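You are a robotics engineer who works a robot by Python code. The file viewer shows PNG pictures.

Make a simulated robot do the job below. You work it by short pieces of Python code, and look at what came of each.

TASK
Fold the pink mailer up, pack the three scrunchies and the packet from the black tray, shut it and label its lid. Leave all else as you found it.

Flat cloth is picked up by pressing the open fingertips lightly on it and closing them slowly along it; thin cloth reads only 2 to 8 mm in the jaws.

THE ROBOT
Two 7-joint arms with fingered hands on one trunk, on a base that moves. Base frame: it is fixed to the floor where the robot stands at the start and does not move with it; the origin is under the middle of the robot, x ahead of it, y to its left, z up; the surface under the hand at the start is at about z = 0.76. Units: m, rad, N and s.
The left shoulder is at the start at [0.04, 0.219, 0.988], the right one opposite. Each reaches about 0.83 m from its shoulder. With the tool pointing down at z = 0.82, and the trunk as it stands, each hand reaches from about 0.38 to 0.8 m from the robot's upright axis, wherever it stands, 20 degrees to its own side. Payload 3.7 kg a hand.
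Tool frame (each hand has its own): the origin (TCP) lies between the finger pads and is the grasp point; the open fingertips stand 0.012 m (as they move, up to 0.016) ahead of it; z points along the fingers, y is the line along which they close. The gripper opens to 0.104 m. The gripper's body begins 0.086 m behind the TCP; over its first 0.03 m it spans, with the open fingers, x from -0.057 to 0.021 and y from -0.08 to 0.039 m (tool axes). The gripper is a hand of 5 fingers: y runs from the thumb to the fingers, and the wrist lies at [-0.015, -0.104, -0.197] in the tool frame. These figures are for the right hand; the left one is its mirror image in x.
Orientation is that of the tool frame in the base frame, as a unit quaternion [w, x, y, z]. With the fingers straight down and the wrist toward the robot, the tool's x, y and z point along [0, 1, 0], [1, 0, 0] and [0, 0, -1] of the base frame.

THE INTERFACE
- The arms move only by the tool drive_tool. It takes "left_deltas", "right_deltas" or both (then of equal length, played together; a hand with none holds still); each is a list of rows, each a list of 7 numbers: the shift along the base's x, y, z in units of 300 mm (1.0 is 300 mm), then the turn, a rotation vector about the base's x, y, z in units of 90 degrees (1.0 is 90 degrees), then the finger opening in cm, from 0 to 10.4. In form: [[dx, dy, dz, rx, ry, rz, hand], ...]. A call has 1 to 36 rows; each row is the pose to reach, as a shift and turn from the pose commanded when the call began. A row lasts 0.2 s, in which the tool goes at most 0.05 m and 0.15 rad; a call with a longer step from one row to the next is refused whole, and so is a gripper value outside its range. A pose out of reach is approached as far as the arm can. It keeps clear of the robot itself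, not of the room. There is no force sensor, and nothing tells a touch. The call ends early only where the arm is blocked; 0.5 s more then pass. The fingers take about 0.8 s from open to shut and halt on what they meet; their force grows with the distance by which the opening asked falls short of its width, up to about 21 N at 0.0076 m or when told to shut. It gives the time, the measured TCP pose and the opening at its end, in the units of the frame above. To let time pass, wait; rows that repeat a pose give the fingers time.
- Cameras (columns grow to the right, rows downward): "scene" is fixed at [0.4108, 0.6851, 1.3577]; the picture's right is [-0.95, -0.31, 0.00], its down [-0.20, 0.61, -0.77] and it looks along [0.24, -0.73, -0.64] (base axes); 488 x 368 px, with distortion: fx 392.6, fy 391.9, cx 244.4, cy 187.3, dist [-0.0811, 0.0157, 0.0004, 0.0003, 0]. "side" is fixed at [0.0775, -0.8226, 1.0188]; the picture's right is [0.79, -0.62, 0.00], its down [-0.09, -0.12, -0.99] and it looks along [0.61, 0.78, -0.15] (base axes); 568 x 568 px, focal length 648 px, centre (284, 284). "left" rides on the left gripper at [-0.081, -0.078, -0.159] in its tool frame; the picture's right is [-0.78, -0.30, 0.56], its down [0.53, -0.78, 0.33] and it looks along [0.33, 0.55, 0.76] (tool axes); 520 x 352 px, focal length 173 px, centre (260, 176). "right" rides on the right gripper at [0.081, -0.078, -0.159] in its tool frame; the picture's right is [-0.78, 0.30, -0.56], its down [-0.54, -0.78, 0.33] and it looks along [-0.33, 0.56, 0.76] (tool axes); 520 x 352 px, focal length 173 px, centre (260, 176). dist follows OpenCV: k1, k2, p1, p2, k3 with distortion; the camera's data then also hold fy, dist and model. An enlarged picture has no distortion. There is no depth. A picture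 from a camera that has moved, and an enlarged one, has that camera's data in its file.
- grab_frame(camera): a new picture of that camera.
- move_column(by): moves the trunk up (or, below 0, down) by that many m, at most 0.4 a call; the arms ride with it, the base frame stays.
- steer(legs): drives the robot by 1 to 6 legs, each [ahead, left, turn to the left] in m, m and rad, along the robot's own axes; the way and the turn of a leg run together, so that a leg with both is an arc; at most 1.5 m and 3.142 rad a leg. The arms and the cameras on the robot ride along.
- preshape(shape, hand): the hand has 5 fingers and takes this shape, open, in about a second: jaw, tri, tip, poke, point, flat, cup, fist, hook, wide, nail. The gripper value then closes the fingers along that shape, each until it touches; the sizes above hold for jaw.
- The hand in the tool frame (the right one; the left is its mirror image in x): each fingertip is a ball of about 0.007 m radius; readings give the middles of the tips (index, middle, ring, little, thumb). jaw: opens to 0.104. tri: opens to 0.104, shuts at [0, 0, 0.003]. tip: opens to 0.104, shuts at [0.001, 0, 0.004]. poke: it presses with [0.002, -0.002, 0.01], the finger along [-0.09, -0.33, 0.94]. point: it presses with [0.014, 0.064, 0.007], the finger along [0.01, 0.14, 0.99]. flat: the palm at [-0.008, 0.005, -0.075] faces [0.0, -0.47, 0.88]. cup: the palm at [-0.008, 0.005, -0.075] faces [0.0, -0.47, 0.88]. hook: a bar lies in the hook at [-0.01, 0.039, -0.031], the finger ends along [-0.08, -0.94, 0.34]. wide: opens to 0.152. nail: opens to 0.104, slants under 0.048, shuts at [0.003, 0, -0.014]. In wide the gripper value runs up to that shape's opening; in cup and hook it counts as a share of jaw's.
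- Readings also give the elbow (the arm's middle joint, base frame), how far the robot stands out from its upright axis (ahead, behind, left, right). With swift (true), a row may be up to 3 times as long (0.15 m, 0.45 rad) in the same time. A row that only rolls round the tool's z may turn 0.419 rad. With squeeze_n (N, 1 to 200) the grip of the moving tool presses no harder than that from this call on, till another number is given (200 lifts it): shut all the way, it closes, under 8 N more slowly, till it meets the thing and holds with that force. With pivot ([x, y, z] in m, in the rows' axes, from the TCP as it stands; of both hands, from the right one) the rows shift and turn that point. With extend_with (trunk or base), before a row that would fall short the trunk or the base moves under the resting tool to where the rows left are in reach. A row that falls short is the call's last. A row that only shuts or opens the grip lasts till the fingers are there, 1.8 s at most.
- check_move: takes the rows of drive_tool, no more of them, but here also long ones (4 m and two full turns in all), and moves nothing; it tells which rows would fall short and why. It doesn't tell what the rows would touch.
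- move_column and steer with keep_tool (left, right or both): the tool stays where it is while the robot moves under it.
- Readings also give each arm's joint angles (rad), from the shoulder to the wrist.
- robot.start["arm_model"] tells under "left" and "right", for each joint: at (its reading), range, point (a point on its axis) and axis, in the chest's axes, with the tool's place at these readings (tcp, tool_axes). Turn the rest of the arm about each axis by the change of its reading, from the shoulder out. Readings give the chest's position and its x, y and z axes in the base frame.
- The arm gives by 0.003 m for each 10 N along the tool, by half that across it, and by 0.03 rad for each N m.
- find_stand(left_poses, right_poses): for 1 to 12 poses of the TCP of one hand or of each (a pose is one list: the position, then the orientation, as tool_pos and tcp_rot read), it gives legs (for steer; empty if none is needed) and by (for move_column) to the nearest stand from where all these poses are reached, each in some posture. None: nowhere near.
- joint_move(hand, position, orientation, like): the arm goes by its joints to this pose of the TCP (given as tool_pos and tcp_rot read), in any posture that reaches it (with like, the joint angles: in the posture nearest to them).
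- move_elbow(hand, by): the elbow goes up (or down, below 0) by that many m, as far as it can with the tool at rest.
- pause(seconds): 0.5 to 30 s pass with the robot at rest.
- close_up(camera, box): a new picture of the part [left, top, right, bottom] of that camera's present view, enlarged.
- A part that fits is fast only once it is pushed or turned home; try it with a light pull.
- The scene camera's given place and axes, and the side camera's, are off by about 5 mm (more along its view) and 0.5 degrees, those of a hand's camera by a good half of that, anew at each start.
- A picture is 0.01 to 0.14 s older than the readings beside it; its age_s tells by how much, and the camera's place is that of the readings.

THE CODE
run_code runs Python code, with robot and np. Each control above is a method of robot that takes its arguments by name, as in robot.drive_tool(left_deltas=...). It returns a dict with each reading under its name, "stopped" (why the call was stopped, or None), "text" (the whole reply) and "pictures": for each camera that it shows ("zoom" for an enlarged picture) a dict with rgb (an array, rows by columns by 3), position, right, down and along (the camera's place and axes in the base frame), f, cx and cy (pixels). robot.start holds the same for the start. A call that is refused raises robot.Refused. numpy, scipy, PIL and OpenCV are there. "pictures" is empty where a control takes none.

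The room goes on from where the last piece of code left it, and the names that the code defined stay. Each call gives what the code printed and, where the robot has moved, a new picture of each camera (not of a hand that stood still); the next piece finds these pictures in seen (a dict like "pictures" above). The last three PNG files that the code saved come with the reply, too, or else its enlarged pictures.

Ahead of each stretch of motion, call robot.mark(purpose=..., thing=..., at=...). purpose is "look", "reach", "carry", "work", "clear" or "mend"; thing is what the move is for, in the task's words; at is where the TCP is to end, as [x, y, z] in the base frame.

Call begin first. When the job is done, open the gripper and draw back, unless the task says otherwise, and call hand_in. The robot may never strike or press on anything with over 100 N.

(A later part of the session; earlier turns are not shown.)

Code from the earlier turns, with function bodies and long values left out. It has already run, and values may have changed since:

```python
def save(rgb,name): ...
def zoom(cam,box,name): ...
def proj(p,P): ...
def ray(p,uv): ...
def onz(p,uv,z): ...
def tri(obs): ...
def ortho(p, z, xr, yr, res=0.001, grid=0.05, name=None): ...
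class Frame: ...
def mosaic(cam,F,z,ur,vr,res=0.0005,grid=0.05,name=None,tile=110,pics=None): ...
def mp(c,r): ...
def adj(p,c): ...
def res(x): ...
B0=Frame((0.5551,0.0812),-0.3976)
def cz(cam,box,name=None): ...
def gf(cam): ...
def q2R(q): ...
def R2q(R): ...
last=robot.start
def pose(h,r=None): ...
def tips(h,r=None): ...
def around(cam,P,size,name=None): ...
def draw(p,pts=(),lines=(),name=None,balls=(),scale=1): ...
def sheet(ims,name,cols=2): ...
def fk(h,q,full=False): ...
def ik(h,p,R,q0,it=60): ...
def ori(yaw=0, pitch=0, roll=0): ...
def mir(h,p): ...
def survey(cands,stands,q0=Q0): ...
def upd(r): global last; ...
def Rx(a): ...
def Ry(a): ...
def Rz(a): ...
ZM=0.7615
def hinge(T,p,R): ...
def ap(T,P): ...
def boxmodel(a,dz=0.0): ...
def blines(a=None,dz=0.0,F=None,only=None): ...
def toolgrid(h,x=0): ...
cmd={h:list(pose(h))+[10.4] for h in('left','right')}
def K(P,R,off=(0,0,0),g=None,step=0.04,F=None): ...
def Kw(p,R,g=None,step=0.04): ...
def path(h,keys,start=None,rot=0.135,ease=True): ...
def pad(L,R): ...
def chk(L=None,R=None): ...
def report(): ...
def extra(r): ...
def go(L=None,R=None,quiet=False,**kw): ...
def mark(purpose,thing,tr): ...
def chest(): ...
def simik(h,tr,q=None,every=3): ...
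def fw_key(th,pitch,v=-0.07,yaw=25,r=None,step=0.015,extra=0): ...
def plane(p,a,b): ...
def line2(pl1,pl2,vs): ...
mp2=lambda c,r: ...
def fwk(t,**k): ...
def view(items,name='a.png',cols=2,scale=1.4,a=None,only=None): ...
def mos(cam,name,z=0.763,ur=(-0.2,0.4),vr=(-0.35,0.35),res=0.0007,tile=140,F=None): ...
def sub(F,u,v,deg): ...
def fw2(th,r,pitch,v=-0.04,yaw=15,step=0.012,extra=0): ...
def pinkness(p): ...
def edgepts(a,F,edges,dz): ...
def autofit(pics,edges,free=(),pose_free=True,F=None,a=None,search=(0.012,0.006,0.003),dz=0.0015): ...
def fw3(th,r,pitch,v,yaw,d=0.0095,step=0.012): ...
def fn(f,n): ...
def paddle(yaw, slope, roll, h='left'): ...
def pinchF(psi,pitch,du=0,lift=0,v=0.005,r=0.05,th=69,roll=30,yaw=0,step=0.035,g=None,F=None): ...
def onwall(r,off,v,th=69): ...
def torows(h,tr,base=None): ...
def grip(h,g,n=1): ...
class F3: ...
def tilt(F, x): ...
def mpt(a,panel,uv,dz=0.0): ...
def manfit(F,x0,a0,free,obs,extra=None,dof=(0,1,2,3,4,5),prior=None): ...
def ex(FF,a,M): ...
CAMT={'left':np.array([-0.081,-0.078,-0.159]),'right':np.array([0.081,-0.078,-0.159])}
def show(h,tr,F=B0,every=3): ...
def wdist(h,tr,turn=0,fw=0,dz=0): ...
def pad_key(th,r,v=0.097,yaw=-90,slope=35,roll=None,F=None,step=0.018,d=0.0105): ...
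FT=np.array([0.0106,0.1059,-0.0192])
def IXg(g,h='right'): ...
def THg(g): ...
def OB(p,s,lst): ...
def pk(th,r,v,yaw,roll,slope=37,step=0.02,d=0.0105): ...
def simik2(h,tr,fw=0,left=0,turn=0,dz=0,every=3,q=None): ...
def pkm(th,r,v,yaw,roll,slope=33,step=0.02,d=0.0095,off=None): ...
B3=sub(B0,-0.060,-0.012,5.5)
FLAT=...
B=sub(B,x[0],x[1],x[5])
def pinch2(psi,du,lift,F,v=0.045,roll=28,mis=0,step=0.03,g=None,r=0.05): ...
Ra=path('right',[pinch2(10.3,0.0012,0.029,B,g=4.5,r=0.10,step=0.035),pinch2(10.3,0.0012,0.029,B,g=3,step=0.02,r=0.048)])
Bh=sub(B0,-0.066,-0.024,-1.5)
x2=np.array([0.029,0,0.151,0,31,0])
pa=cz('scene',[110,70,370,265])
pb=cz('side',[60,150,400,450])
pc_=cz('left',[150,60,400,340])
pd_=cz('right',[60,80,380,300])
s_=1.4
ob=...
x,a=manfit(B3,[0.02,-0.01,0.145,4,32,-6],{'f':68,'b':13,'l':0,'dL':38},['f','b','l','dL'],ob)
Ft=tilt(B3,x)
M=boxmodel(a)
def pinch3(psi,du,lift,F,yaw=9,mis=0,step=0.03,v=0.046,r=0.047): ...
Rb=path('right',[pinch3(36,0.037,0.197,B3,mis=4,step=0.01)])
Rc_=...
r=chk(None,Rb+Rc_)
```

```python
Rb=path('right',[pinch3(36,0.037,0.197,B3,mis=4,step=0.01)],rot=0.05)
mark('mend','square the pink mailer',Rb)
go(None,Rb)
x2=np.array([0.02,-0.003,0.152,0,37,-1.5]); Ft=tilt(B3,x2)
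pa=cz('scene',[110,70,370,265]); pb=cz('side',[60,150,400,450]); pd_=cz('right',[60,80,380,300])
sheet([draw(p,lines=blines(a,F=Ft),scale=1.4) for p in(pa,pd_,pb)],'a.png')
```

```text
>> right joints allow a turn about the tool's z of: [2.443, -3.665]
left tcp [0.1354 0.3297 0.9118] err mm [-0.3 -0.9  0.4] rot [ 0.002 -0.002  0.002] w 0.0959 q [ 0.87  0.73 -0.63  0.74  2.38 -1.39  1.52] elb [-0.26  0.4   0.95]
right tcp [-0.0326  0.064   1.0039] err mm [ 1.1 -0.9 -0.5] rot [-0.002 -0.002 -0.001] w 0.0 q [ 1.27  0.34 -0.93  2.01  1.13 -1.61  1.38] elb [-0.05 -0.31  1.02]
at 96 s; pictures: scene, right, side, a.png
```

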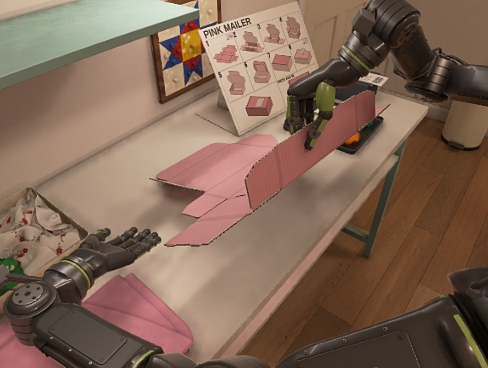

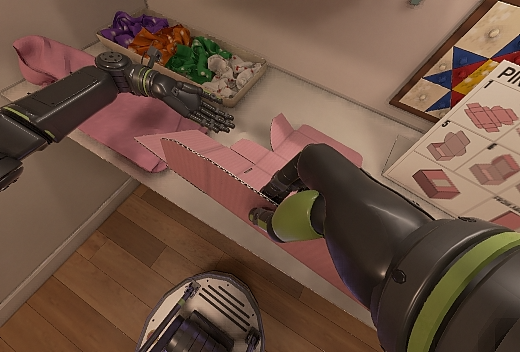

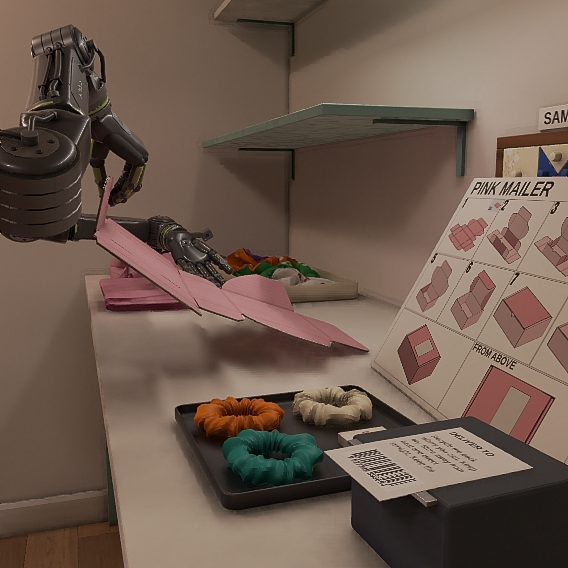

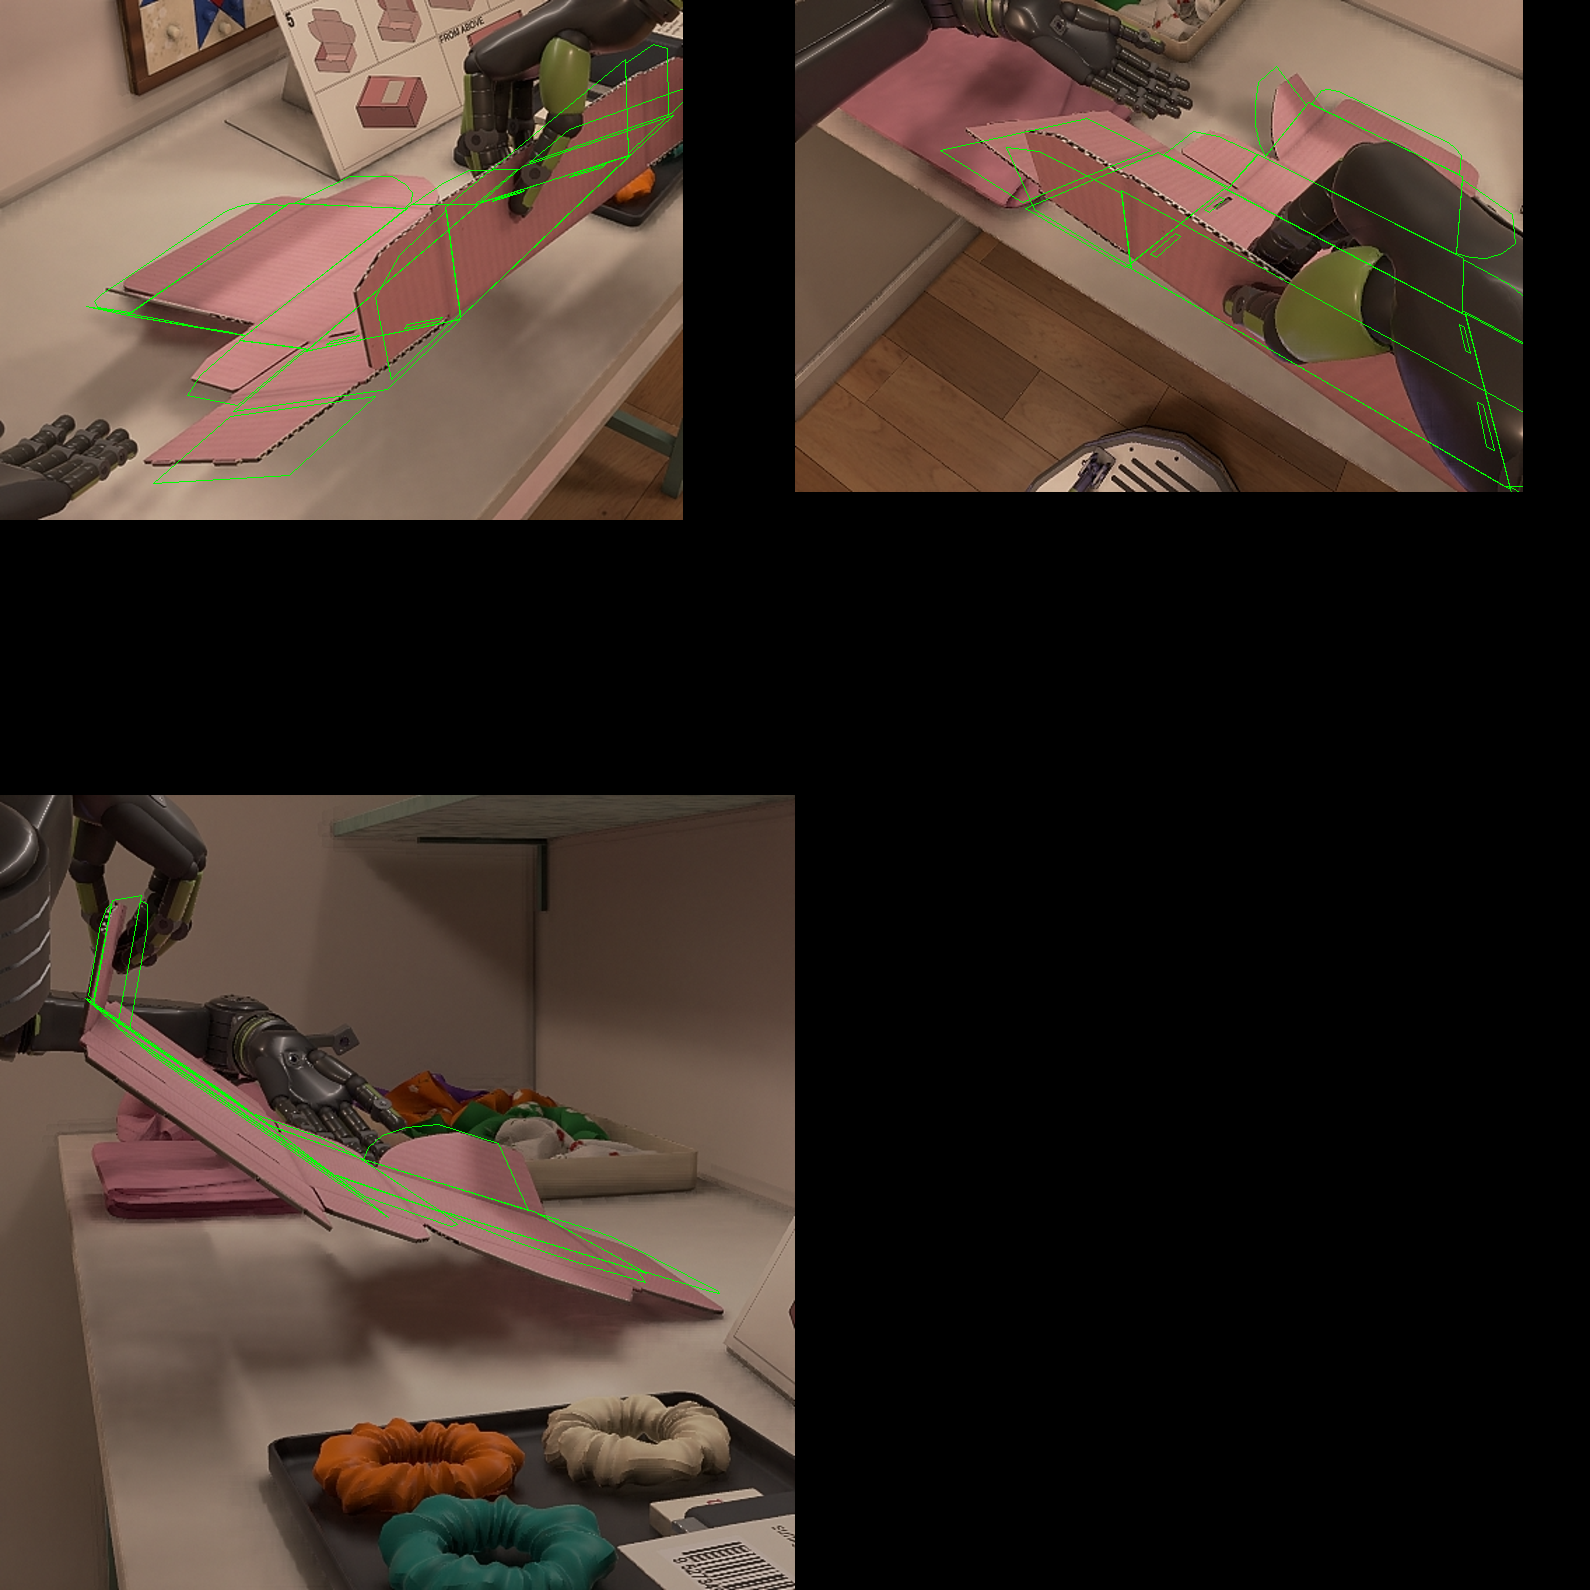

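```python
obs=OB(pa,1.4,[((106,289),'dL',(0.269,0.1735)),((192,377),'ebL',(0.1332,0.1887)),((234,390),'ebL',(0.079,0.1887)),((145,461),'iL',(0.0707,0.2735)),((259,460),'iL',(-0.0707,0.2735)),((355,290),'efL',(-0.1332,0.1887)),((370,366),'efL',(-0.079,0.1887))])+\
OB(pd_,1.4,[((171,130),'iL',(-0.0707,0.2735)),((501,73),'dL',(0.269,0.1735)),((211,133),'efL',(-0.1332,0.1887))])+\
OB(pb,1.4,[((86,258),'iR',(-0.0707,-0.2735)),((329,434),'iR',(0.0707,-0.2735)),((420,446),'ebR',(0.1332,-0.1887)),((631,504),'dR',(0.269,-0.1735)),((722,516),'t',(0.363,-0.098))])
x3,a3=manfit(B3,[0.0138,-0.0105,0.1496,-0.4,37.2,-6],{'f':65.4,'b':14.7,'l':2.4,'dL':39.9},['f','b','l','dL'],obs)
F3_=tilt(B3,x3)
ims=[]
for cam in ['scene','side','left','right']:
    p=gf(cam); ims.append(draw(p,lines=blines(a3,F=F3_),scale=1.5 if cam!='side' else 1.0))
sheet(ims,'a.png',2)
sheet([draw(p,lines=blines(a3,F=F3_),scale=1.4) for p in (pa,pd_,pb)],'b.png',2)
```

```text
x [ 0.0155 -0.0064  0.1516 -0.0284 38.1122 -6.8419] {'f': 57.6, 'b': 15.5, 'l': 2.7, 'dL': 37.9} res mm [-0.7  0.8 -1.4  1.8  0.7  1.  -1.2 -0.1 -1.4 -1.9  4.6  0.1 -0.1  1.7 -0.7 -1.9  1.7  0.9  4.5  0.6  1.1  1.2  1.1 -0.9 -1.5 -2.4 -2.4 -0.6 -0.9
 -1. ]
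at 96 s; pictures: a.png, b.png
```

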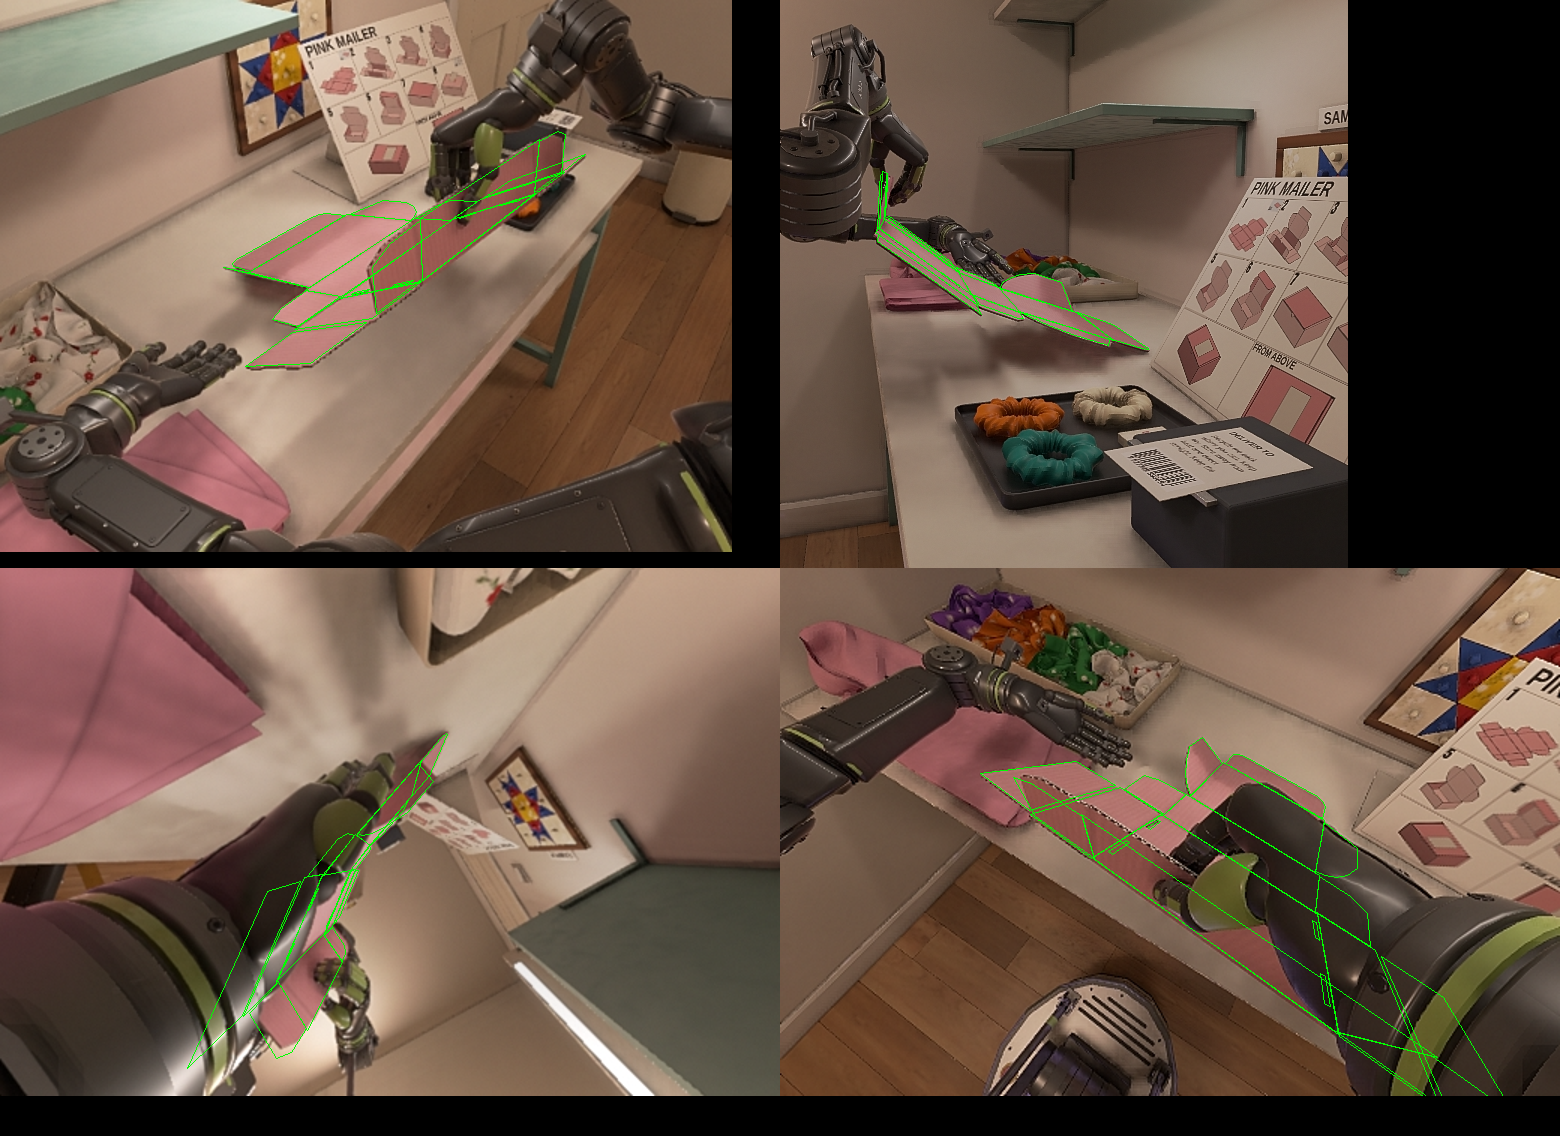

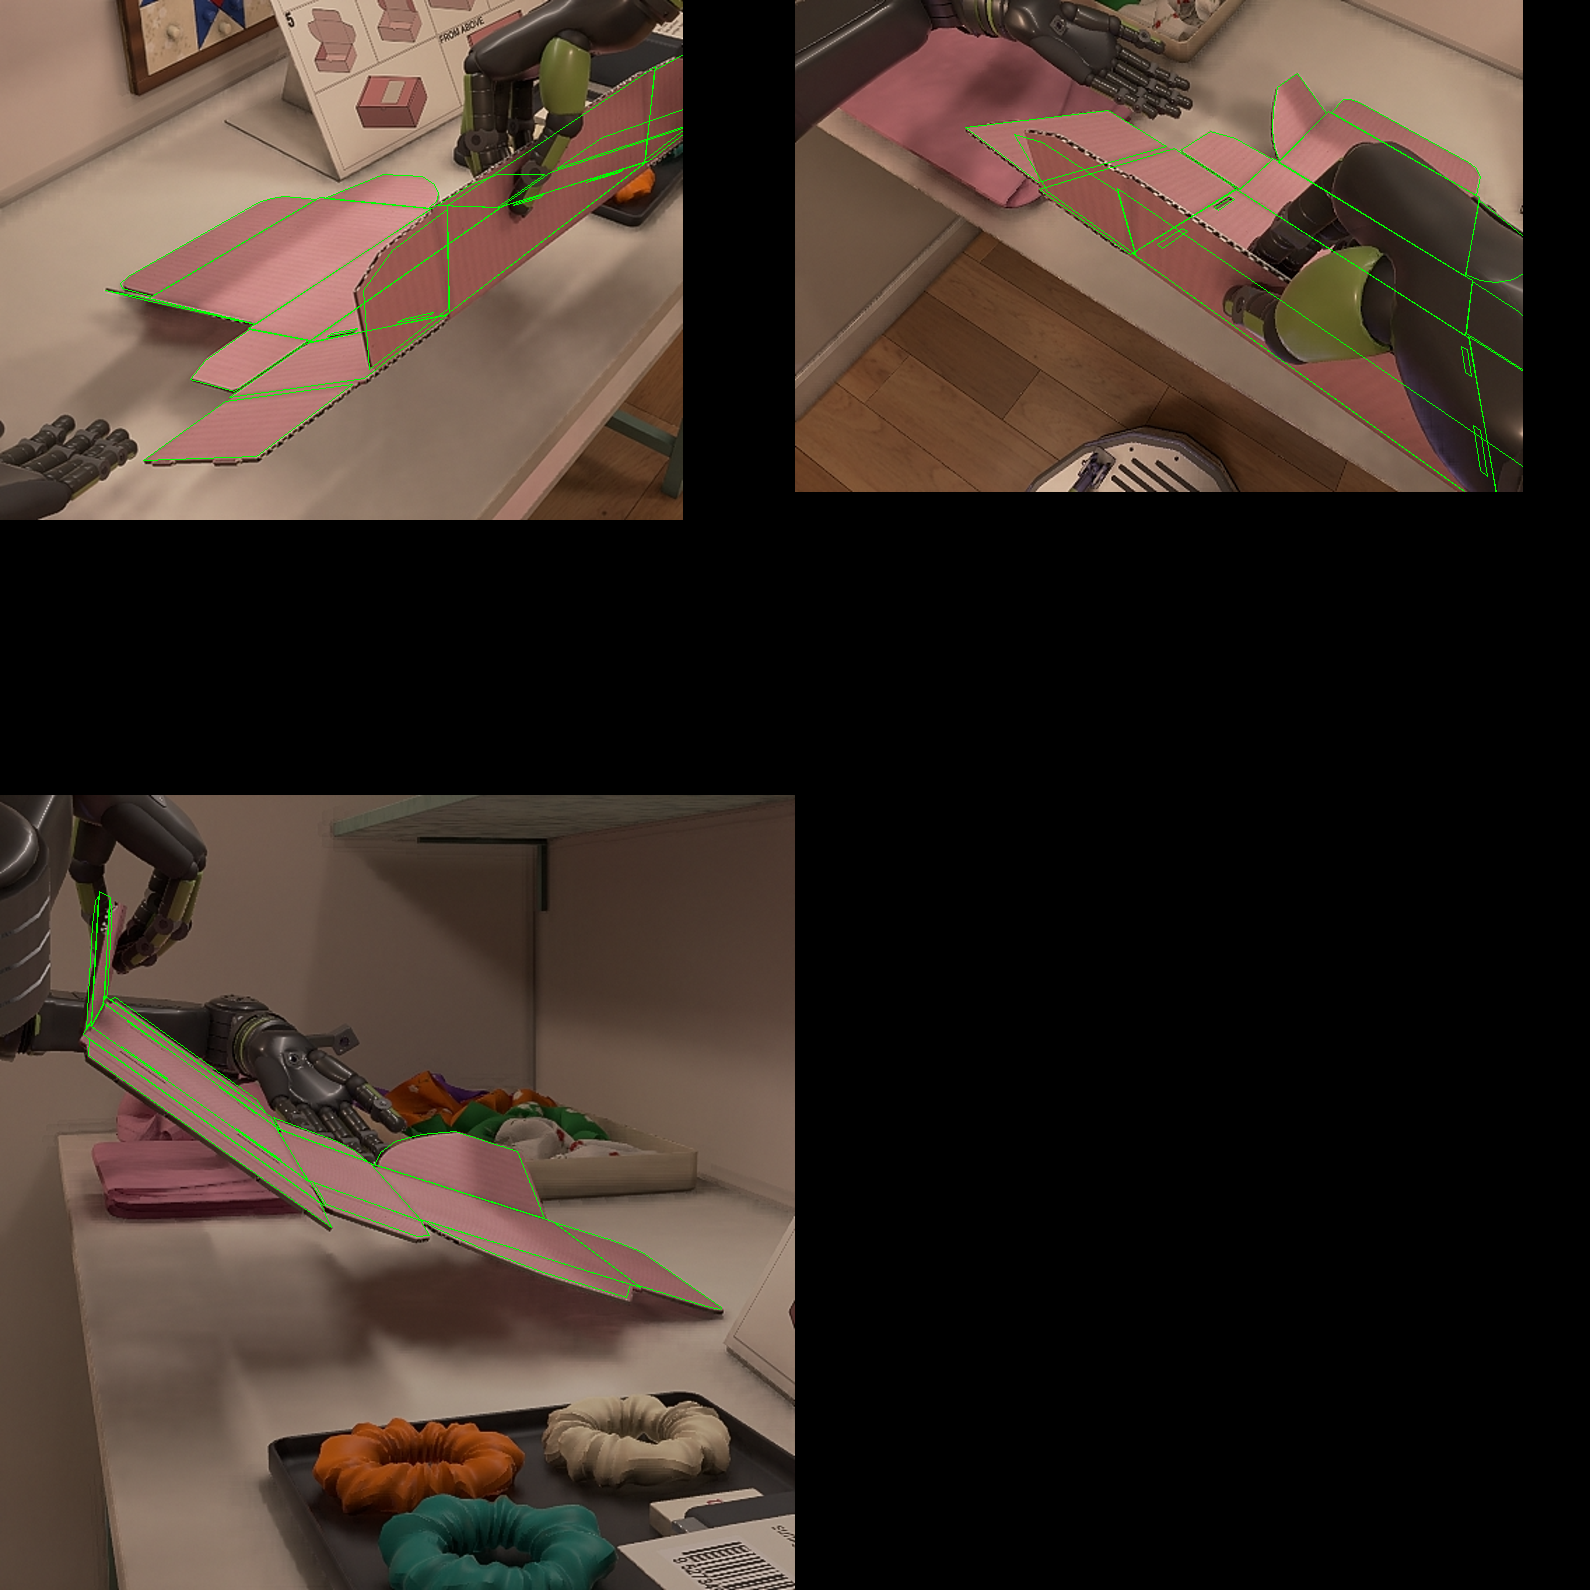

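```python
pR,RR_=pose('right')
print('TCP in box',F3_.R.T@(pR-F3_.w([0,0,0])) )
for k in ['floor','b','l','ebL','dL','iL','t']:
    print(k,np.round(B3.l(F3_.w(boxmodel(a3)[k][1][:-1])),3).tolist())
# flat-hand model (left), tool frame capsules
fv=np.array([0,0.883,0.469]); nv=np.array([0,-0.469,0.883]); bv=np.array([1.,0,0])
def hp(a,b,n=0): return FT+a*fv+b*bv+n*nv
HC=[(FLAT[0],hp(-0.085,-0.018,-0.002),0.008),(FLAT[1],hp(-0.085,0,-0.002),0.008),(FLAT[2],hp(-0.088,0.018,-0.002),0.008),(FLAT[3],hp(-0.095,0.034,-0.002),0.008),(FLAT[4],hp(-0.11,-0.04,0.003),0.009),
    (hp(-0.11,-0.04,0.003),hp(-0.16,-0.015,0.003),0.016),(hp(-0.09,0.028,-0.012),hp(-0.17,0.022,-0.015),0.016),(hp(-0.09,-0.012,-0.012),hp(-0.17,-0.012,-0.015),0.016),(hp(-0.19,0.005,-0.015),hp(-0.27,0.005,-0.015),0.035)]
HN=['ix','mid','ring','lit','thumb','thenar','palmL','palmI','wrist']
def hpts(HC,n=25):
    P=[];r=[];k=[]
    for i,(a,b,rr) in enumerate(HC):
        for t in np.linspace(0,1,n): P.append(a+(b-a)*t); r.append(rr); k.append(i)
    return np.array(P),np.array(r),np.array(k)
HP,HR,HK=hpts(HC)
def polydist(P,poly):
    # P Nx3 world, poly closed Mx3 planar convex; returns distance and nearest points
    poly=np.asarray(poly); n=np.cross(poly[1]-poly[0],poly[2]-poly[1]); 
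    n=np.sum([np.cross(poly[i]-poly[0],poly[i+1]-poly[0]) for i in range(len(poly)-1)],0); n/=np.linalg.norm(n)
    h=(P-poly[0])@n; Q=P-np.outer(h,n); ins=np.ones(len(P),bool); best=np.full(len(P),9.); C=Q.copy()
    for i in range(len(poly)-1):
        a,b=poly[i],poly[i+1]; e=b-a; ins&=(np.cross(e,Q-a)@n>=0)
        t=np.clip((P-a)@e/(e@e),0,1); c=a+np.outer(t,e); d=np.linalg.norm(P-c,axis=1); m=d<best; best[m]=d[m]; C[m]=c[m]
    best[ins]=np.abs(h[ins]); C[ins]=Q[ins]; return best,C
def clear(p,R,F,a,pans,model=None):
    P_,R_,K_,N_=model or (HP,HR,HK,HN)
    W=P_@R.T+p; M=boxmodel(a); o={}
    for k in pans:
        d,C=polydist(W,F.w(M[k][1])); d=d-R_-0.0015; i=d.argmin(); o[k]=(round(float(d[i])*1000,1),N_[K_[i]])
    d=W[:,2]-R_-0.76; i=d.argmin(); o['table']=(round(float(d[i])*1000,1),N_[K_[i]])
    return o
pL,RL=pose('left')
p=around('scene',pL+RL@hp(-0.08,0),130)
i1=draw(p,balls=[(pL+RL@HP[i],HR[i]) for i in range(0,len(HP),6)],scale=1.4)
p=around('right',pL+RL@hp(-0.08,0),130)
i2=draw(p,balls=[(pL+RL@HP[i],HR[i]) for i in range(0,len(HP),6)],scale=1.4)
p=around('side',pL+RL@hp(-0.08,0),130)
i3=draw(p,balls=[(pL+RL@HP[i],HR[i]) for i in range(0,len(HP),6)],scale=1.2)
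sheet([i1,i2,i3],'a.png',2)
```

```text
TCP in box [-0.0948  0.0457  0.8025]
floor [[-0.058, -0.118, 0.96], [-0.03, 0.119, 0.96], [0.089, 0.105, 0.866], [0.061, -0.132, 0.866]]
b [[0.061, -0.129, 0.866], [0.129, -0.137, 0.838], [0.157, 0.094, 0.838], [0.089, 0.102, 0.866]]
l [[0.13, -0.13, 0.838], [0.27, -0.147, 0.787], [0.296, 0.07, 0.787], [0.156, 0.087, 0.838]]
ebL [[0.091, 0.102, 0.865], [0.1, 0.173, 0.865], [0.15, 0.168, 0.844], [0.158, 0.142, 0.839], [0.155, 0.094, 0.838]]
dL [[0.158, 0.087, 0.837], [0.166, 0.097, 0.844], [0.181, 0.109, 0.85], [0.205, 0.12, 0.853], [0.236, 0.128, 0.853], [0.286, 0.122, 0.835], [0.289, 0.071, 0.789]]
iL [[-0.018, 0.2, 0.958], [-0.007, 0.272, 0.957], [0.103, 0.259, 0.869], [0.097, 0.186, 0.868]]
t [[0.27, -0.143, 0.787], [0.317, -0.148, 0.77], [0.33, -0.143, 0.766], [0.337, -0.131, 0.764], [0.357, 0.038, 0.764], [0.353, 0.052, 0.766], [0.342, 0.06, 0.77], [0.295, 0.066, 0.787]]
at 96 s; pictures: a.png
```

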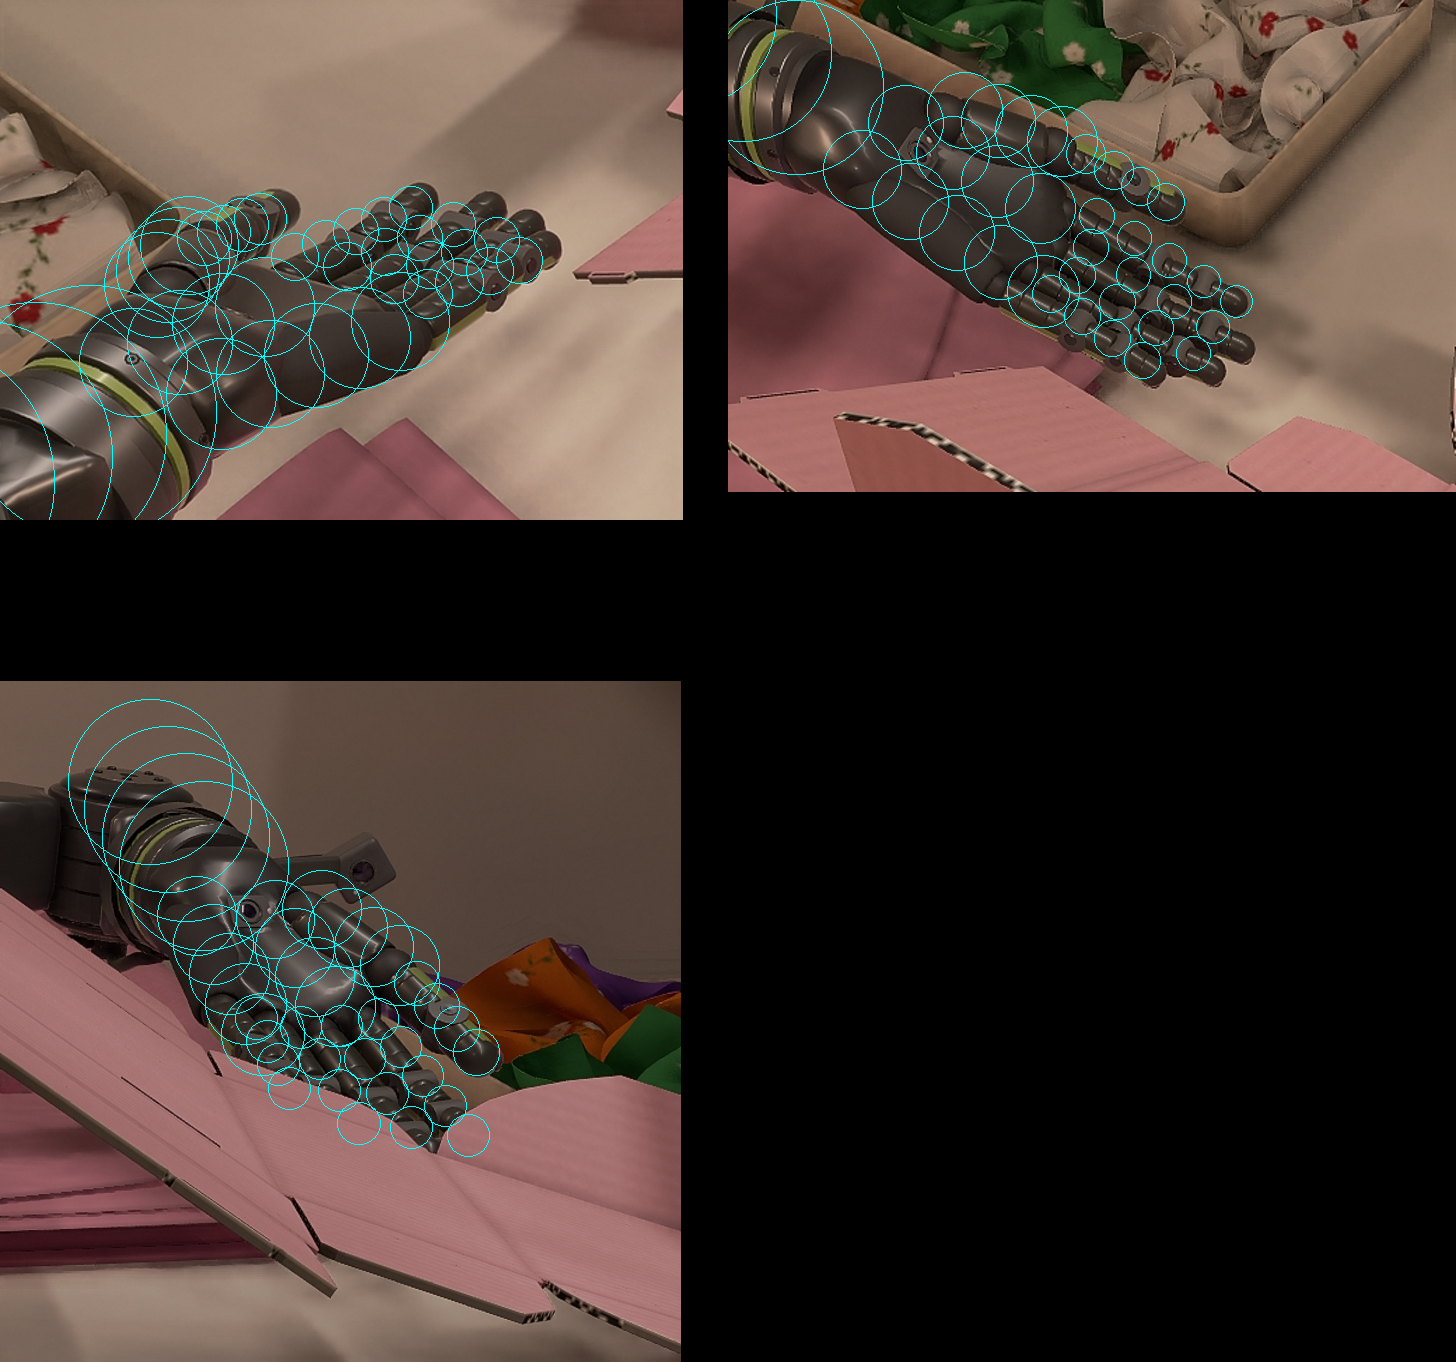

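```python
HC[-1]=(hp(-0.19,0.005,-0.032),hp(-0.269,0.004,-0.058),0.036); HP,HR,HK=hpts(HC)
# table frame with the lid hinge where it is now
Mh=F3_.w(ap(boxmodel(a3)['l'][0],[0.150,0,0]))
Bt=sub(B3,0,0,x3[5]); q=Bt.l(Mh); Bn=sub(Bt,q[0]-0.147,q[1],0)
print('Bn in B0',B0.l(Bn.w([0,0,0])),np.degrees(Bn.th-B0.th),'TCP now in Bn',Bn.l(pR))
for yaw in (-70,-74,-78):
  for (u,v,sl,ro) in [(0.228,0.066,28,-8),(0.228,0.06,26,-8),(0.222,0.066,26,-10),(0.222,0.06,24,-10)]:
    k=K([u,v,0.7745],paddle(yaw,sl,ro),FT,F=Bn)
    print(yaw,u,v,sl,ro,clear(k['p'],k['R'],F3_,a3,['l','dL','ebL','iL']),wdist('left',[[k['p'],k['R'],0]]),'wrist',np.round(B0.l(k['p']+k['R']@np.array([0.015,-0.104,-0.197])),3),'cam',np.round(B0.l(k['p']+k['R']@CAMT['left']),3))
```

```text
Bn in B0 [-0.0628 -0.0164  0.    ] -1.3419024714651986 TCP now in Bn [-0.0304  0.0457  1.0039]
-70 0.228 0.066 28 -8 {'l': (4.5, 'ix'), 'dL': (4.5, 'ix'), 'ebL': (5.5, 'palmL'), 'iL': (27.8, 'wrist'), 'table': (6.5, 'mid')} [0.594] wrist [0.07  0.291 0.85 ] cam [0.176 0.284 0.838]
-70 0.228 0.06 26 -8 {'l': (4.2, 'ix'), 'dL': (4.2, 'ix'), 'ebL': (5.4, 'palmL'), 'iL': (29.0, 'wrist'), 'table': (6.5, 'mid')} [0.597] wrist [0.069 0.287 0.841] cam [0.175 0.28  0.83 ]
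-70 0.222 0.066 26 -10 {'l': (8.8, 'ix'), 'dL': (8.8, 'ix'), 'ebL': (2.8, 'palmL'), 'iL': (24.8, 'wrist'), 'table': (6.5, 'mid')} [0.591] wrist [0.062 0.292 0.841] cam [0.167 0.287 0.827]
-70 0.222 0.06 24 -10 {'l': (8.7, 'ix'), 'dL': (8.7, 'ix'), 'ebL': (3.4, 'palmL'), 'iL': (27.5, 'wrist'), 'table': (6.5, 'mid')} [0.594] wrist [0.061 0.288 0.832] cam [0.166 0.283 0.819]
-74 0.228 0.066 28 -8 {'l': (3.3, 'ix'), 'dL': (3.3, 'ix'), 'ebL': (13.5, 'palmL'), 'iL': (44.6, 'wrist'), 'table': (6.5, 'mid')} [0.611] wrist [0.088 0.297 0.85 ] cam [0.193 0.283 0.838]
-74 0.228 0.06 26 -8 {'l': (3.0, 'ix'), 'dL': (3.0, 'ix'), 'ebL': (13.3, 'palmL'), 'iL': (45.5, 'wrist'), 'table': (6.5, 'mid')} [0.614] wrist [0.087 0.293 0.841] cam [0.192 0.279 0.83 ]
-74 0.222 0.066 26 -10 {'l': (7.6, 'ix'), 'dL': (7.6, 'ix'), 'ebL': (10.3, 'palmL'), 'iL': (40.5, 'wrist'), 'table': (6.5, 'mid')} [0.607] wrist [0.079 0.299 0.841] cam [0.184 0.286 0.827]
-74 0.222 0.06 24 -10 {'l': (7.4, 'ix'), 'dL': (7.4, 'ix'), 'ebL': (10.9, 'palmL'), 'iL': (42.5, 'wrist'), 'table': (6.5, 'mid')} [0.61] wrist [0.078 0.295 0.832] cam [0.183 0.282 0.819]
-78 0.228 0.066 28 -8 {'l': (2.0, 'ix'), 'dL': (2.0, 'ix'), 'ebL': (21.4, 'palmL'), 'iL': (61.2, 'wrist'), 'table': (6.5, 'mid')} [0.628] wrist [0.105 0.302 0.85 ] cam [0.209 0.281 0.838]
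-78 0.228 0.06 26 -8 {'l': (1.6, 'ix'), 'dL': (0.8, 'thumb'), 'ebL': (21.4, 'palmL'), 'iL': (62.0, 'wrist'), 'table': (6.5, 'mid')} [0.63] wrist [0.105 0.298 0.841] cam [0.209 0.277 0.83 ]
-78 0.222 0.066 26 -10 {'l': (6.3, 'ix'), 'dL': (6.3, 'ix'), 'ebL': (17.5, 'palmL'), 'iL': (56.5, 'wrist'), 'table': (6.5, 'mid')} [0.624] wrist [0.097 0.304 0.841] cam [0.201 0.284 0.827]
-78 0.222 0.06 24 -10 {'l': (6.1, 'ix'), 'dL': (5.9, 'thumb'), 'ebL': (18.1, 'palmL'), 'iL': (58.2, 'wrist'), 'table': (6.5, 'mid')} [0.627] wrist [0.097 0.3   0.832] cam [0.2   0.28  0.819]
at 96 s; pictures: none, as the robot has not moved
```

```python
B=Bn
Lin=path('left',[K([0.205,0.150,0.789],paddle(-72,30,-7),FT,step=0.04),K([0.216,0.102,0.7765],paddle(-72,29,-9),FT,step=0.03),K([0.224,0.066,0.7748],paddle(-72,29,-9),FT,step=0.02)])
for p,R,g in Lin: print(np.round(Bn.l(p+R@FT),3),clear(p,R,F3_,a3,['l','dL','ebL','iL']),np.round(B0.l(p+R@CAMT['left']),3))
print(wdist('left',Lin)); chk(L=Lin)
R0=cmd['right'][1]; P0=Bn.l(cmd['right'][0]); print(P0)
def low(psi,du,lift,dp,step=0.03):
    a=np.radians(65.4+psi); P=np.array([-0.076+du-0.045*np.cos(a),P0[1],ZM+lift+0.045*np.sin(a)])
    return K(P,Ry(-dp)@Bn.R.T@R0,step=step)
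Rlow=path('right',[low(22,0.008,0.128,14),low(8,-0.004,0.062,25),low(-2,-0.003,0.014,33,0.02),low(-4,-0.003,0.001,35,0.012)])
print(wdist('right',Rlow)); chk(R=Rlow); simik2('right',Rlow)
```

```text
[0.178 0.227 0.805] {'l': (109.6, 'ring'), 'dL': (82.7, 'mid'), 'ebL': (42.3, 'lit'), 'iL': (39.9, 'lit'), 'table': (37.4, 'mid')} [0.135 0.44  0.891]
[0.193 0.188 0.797] {'l': (71.9, 'ring'), 'dL': (56.6, 'mid'), 'ebL': (19.2, 'lit'), 'iL': (41.5, 'palmL'), 'table': (29.3, 'mid')} [0.151 0.402 0.877]
[0.204 0.152 0.79 ] {'l': (40.8, 'mid'), 'dL': (37.5, 'mid'), 'ebL': (16.3, 'lit'), 'iL': (44.2, 'wrist'), 'table': (21.6, 'mid')} [0.164 0.368 0.862]
[0.212 0.121 0.78 ] {'l': (24.5, 'mid'), 'dL': (24.5, 'mid'), 'ebL': (14.7, 'lit'), 'iL': (39.7, 'wrist'), 'table': (12.3, 'mid')} [0.17  0.338 0.849]
[0.218 0.095 0.776] {'l': (15.8, 'lit'), 'dL': (15.8, 'lit'), 'ebL': (12.0, 'palmL'), 'iL': (35.6, 'wrist'), 'table': (8.0, 'mid')} [0.174 0.313 0.842]
[0.222 0.075 0.775] {'l': (8.3, 'ix'), 'dL': (8.3, 'ix'), 'ebL': (7.1, 'palmL'), 'iL': (32.3, 'wrist'), 'table': (7.0, 'mid')} [0.178 0.293 0.841]
[0.224 0.066 0.775] {'l': (4.4, 'ix'), 'dL': (4.4, 'ix'), 'ebL': (4.7, 'palmL'), 'iL': (30.4, 'wrist'), 'table': (6.8, 'mid')} [0.179 0.283 0.841]
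[0.587 0.59  0.595 0.597 0.596 0.596 0.596]
7 rows; every row is in reach
left fingertips at the last pose, as now bent (base frame): [[0.745, 0.067, 0.778], [0.721, 0.059, 0.775], [0.7, 0.067, 0.783], [0.681, 0.089, 0.8], [0.777, 0.107, 0.796]]
[-0.0314  0.0467  1.0044]
[0.342 0.308 0.281 0.264 0.257 0.261 0.269 0.278 0.281]
9 rows; every row is in reach
right fingertips at the last pose, as now bent (base frame): [[0.426, 0.175, 0.801], [0.424, 0.164, 0.797], [0.418, 0.147, 0.795], [0.414, 0.13, 0.801], [0.414, 0.175, 0.797]]
0 [ 1.25  0.37 -0.98  2.09  1.06 -1.58  1.42] err 0.000 0.00 elb [-0.17 -0.34  1.01] wr [-0.16 -0.09  1.17] d 0.341
3 [ 1.06  0.44 -1.3   2.39  0.45 -1.5   1.56] err 0.000 0.00 elb [-0.2  -0.36  0.96] wr [-0.25 -0.09  1.05] d 0.263
6 [ 0.84  0.48 -1.57  2.37 -0.14 -1.39  1.58] err 0.000 0.00 elb [-0.24 -0.37  0.91] wr [-0.3  -0.09  0.95] d 0.269
8 [ 0.76  0.49 -1.62  2.32 -0.31 -1.33  1.58] err 0.000 0.00 elb [-0.26 -0.38  0.89] wr [-0.31 -0.09  0.92] d 0.281
at 96 s; pictures: scene, side
```

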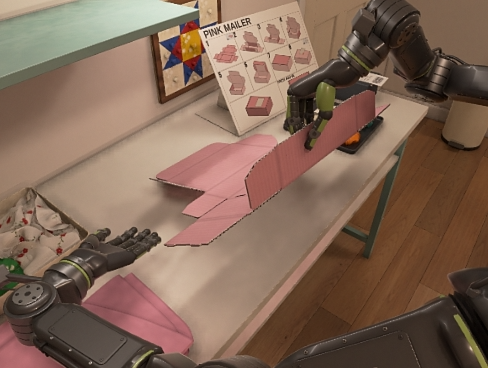

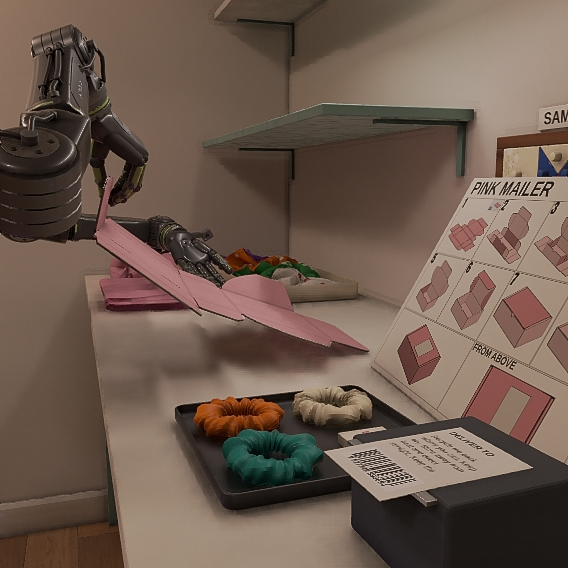

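```python
def armpts(h,p,R,q=None):
    c,Rc=chest(); q=np.array(last[h+'_joint angles']) if q is None else q
    q,e,er=ik(h,Rc.T@(p-c),Rc.T@R,q,80); PP=fk(h,q,True)[2]@Rc.T+c; return PP,q,e
PP,qq,e=armpts('left',Lin[-1][0],Lin[-1][1]); print(np.round(qq,2),e,'elb',B0.l(PP[3]),'wr',B0.l(PP[5]))
FA=np.array([PP[5]+(PP[3]-PP[5])*t for t in np.linspace(0,1,20)])
for psi,du,lift in [(38,.035,.198),(30,.021,.163),(22,0.008,0.128),(15,0.001,0.095),(8,-0.004,0.062),(-2,-0.003,0.014)]:
    Fx=tilt(Bn,[du-0.076+0.076*np.cos(np.radians(psi)),0,lift-0.076*np.sin(np.radians(psi)),0,psi,0]); aa=dict(a3,b=12,l=0,f=66)
    d,C=polydist(FA,Fx.w(boxmodel(aa)['iL'][1])); 
    print(psi,'forearm axis to flap %.3f'%d.min(),clear(Lin[-1][0],Lin[-1][1],Fx,aa,['l','dL','ebL','iL']))
# forearm's present look
PP0,_,_=armpts('left',*pose('left')); FA0=[PP0[5]+(PP0[3]-PP0[5])*t for t in np.linspace(0,1,5)]
p=gf('right'); i1=draw(p,balls=[(P,0.04) for P in FA0],scale=1.6)
p=gf('scene'); i2=draw(p,balls=[(P,0.04) for P in FA0],scale=1.6); sheet([i1,i2],'a.png',2)
```

```text
[ 0.92  0.34 -0.66  0.58  2.3  -1.17  1.52] 1.6181250113514406e-05 elb [-0.2099  0.2894  0.9288] wr [0.0742 0.2926 0.8554]
38 forearm axis to flap 0.037 {'l': (-9.3, 'ix'), 'dL': (-9.3, 'ix'), 'ebL': (4.9, 'palmL'), 'iL': (30.2, 'wrist'), 'table': (6.8, 'mid')}
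30 forearm axis to flap 0.034 {'l': (-5.1, 'lit'), 'dL': (-5.1, 'lit'), 'ebL': (2.7, 'palmL'), 'iL': (30.5, 'wrist'), 'table': (6.8, 'mid')}
22 forearm axis to flap 0.037 {'l': (-7.5, 'lit'), 'dL': (-7.5, 'lit'), 'ebL': (5.3, 'palmL'), 'iL': (36.5, 'wrist'), 'table': (6.8, 'mid')}
15 forearm axis to flap 0.060 {'l': (-9.1, 'lit'), 'dL': (-9.4, 'lit'), 'ebL': (7.8, 'palmL'), 'iL': (43.0, 'wrist'), 'table': (6.8, 'mid')}
8 forearm axis to flap 0.076 {'l': (-9.3, 'lit'), 'dL': (-9.4, 'lit'), 'ebL': (11.1, 'palmL'), 'iL': (51.6, 'wrist'), 'table': (6.8, 'mid')}
-2 forearm axis to flap 0.096 {'l': (-9.2, 'lit'), 'dL': (-9.1, 'lit'), 'ebL': (14.0, 'palmL'), 'iL': (63.7, 'wrist'), 'table': (6.8, 'mid')}
at 96 s; pictures: a.png
```

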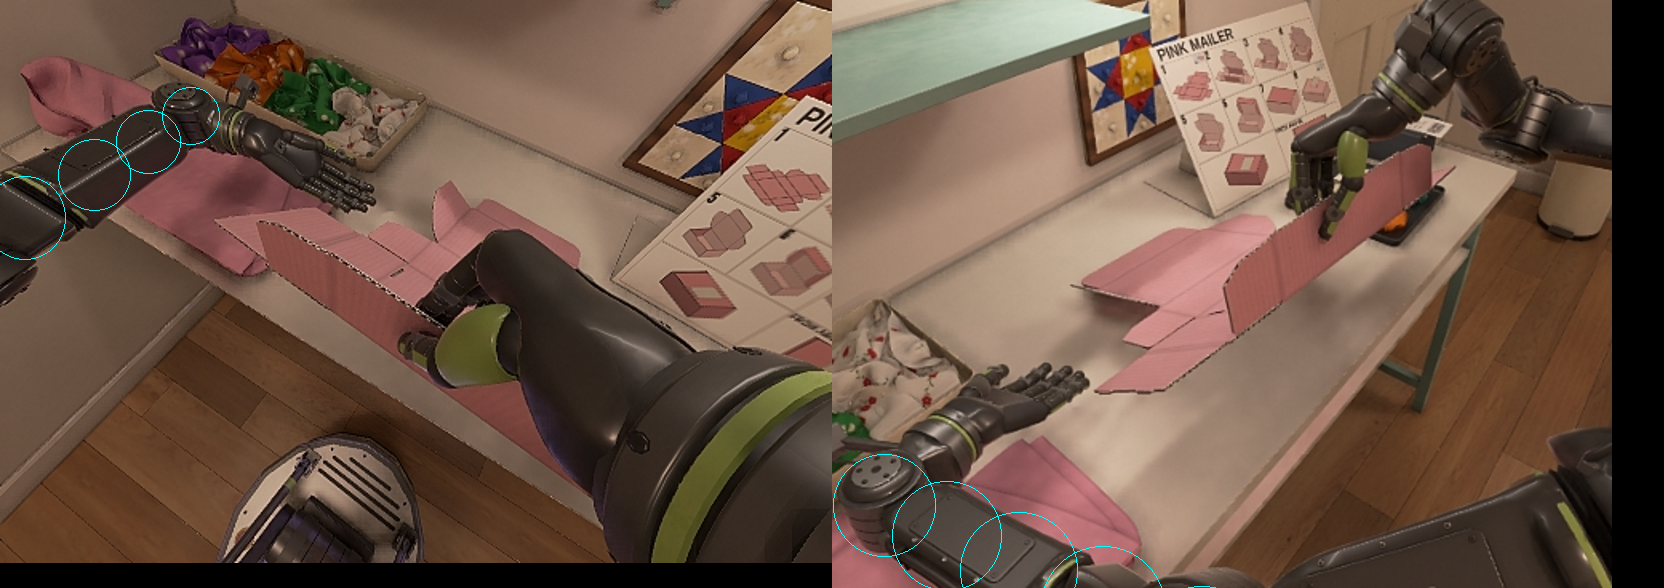

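```python
Lin=path('left',[K([0.203,0.153,0.789],paddle(-73,29.5,-7),FT,step=0.04),K([0.213,0.105,0.7765],paddle(-73,28,-9),FT,step=0.03),K([0.221,0.071,0.7745],paddle(-73,27.5,-9),FT,step=0.02)])
p,R,g=Lin[-1]; print(clear(p,R,F3_,a3,['l','dL','ebL','iL']),np.round(B0.l(p+R@CAMT['left']),3),wdist('left',Lin))
PP,qq,e=armpts('left',p,R); FA=np.array([PP[5]+(PP[3]-PP[5])*t for t in np.linspace(0,1,20)]); print(polydist(FA,F3_.w(boxmodel(a3)['iL'][1]))[0].min(),B0.l(PP[5]))
mark('reach','pink mailer (under its lid)',Lin)
go(L=Lin)
print('tips',np.round(Bn.l(tips('left')),4))
ims=[]
for cam,P,s in [('scene',[0.12,0.17,0.83],190),('right',[0.1,0.2,0.84],240),('side',[0.2,0.05,0.81],220)]:
    p=around(cam,Bn.w(P),s); ims.append(draw(p,lines=blines(a3,F=F3_,only=['l','dL','ebL','iL']),balls=[(t,0.007) for t in tips('left')],scale=1.4))
sheet(ims,'a.png',2)
```

```text
{'l': (8.4, 'ix'), 'dL': (8.4, 'ix'), 'ebL': (8.3, 'palmL'), 'iL': (35.8, 'wrist'), 'table': (6.5, 'mid')} [0.18  0.29  0.834] [0.588 0.594 0.601 0.6   0.601 0.602]
0.04232394517323878 [0.0751 0.3011 0.8481]
  >> left joints allow a turn about the tool's z of: [1.92, 0.0]
left tcp [0.2263 0.1192 0.8714] err mm [-1.4 -1.2  1. ] rot [ 0.001 -0.003  0.003] w 0.0959 q [ 0.92  0.34 -0.63  0.55  2.3  -1.22  1.49] elb [-0.16  0.3   0.93]
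right tcp [-0.0296  0.0442  1.004 ] err mm [ 1.8 -2.5 -0.4] rot [-0.002 -0.001 -0.003] w 0.0 q [ 1.27  0.34 -0.93  2.01  1.13 -1.61  1.38] elb [-0.09 -0.32  1.02]
tips [[0.2378 0.0872 0.7781]
 [0.2192 0.0709 0.7753]
 [0.1971 0.0702 0.7815]
 [0.1715 0.0834 0.8002]
 [0.2516 0.1364 0.793 ]]
at 98 s; pictures: scene, left, side, a.png
```

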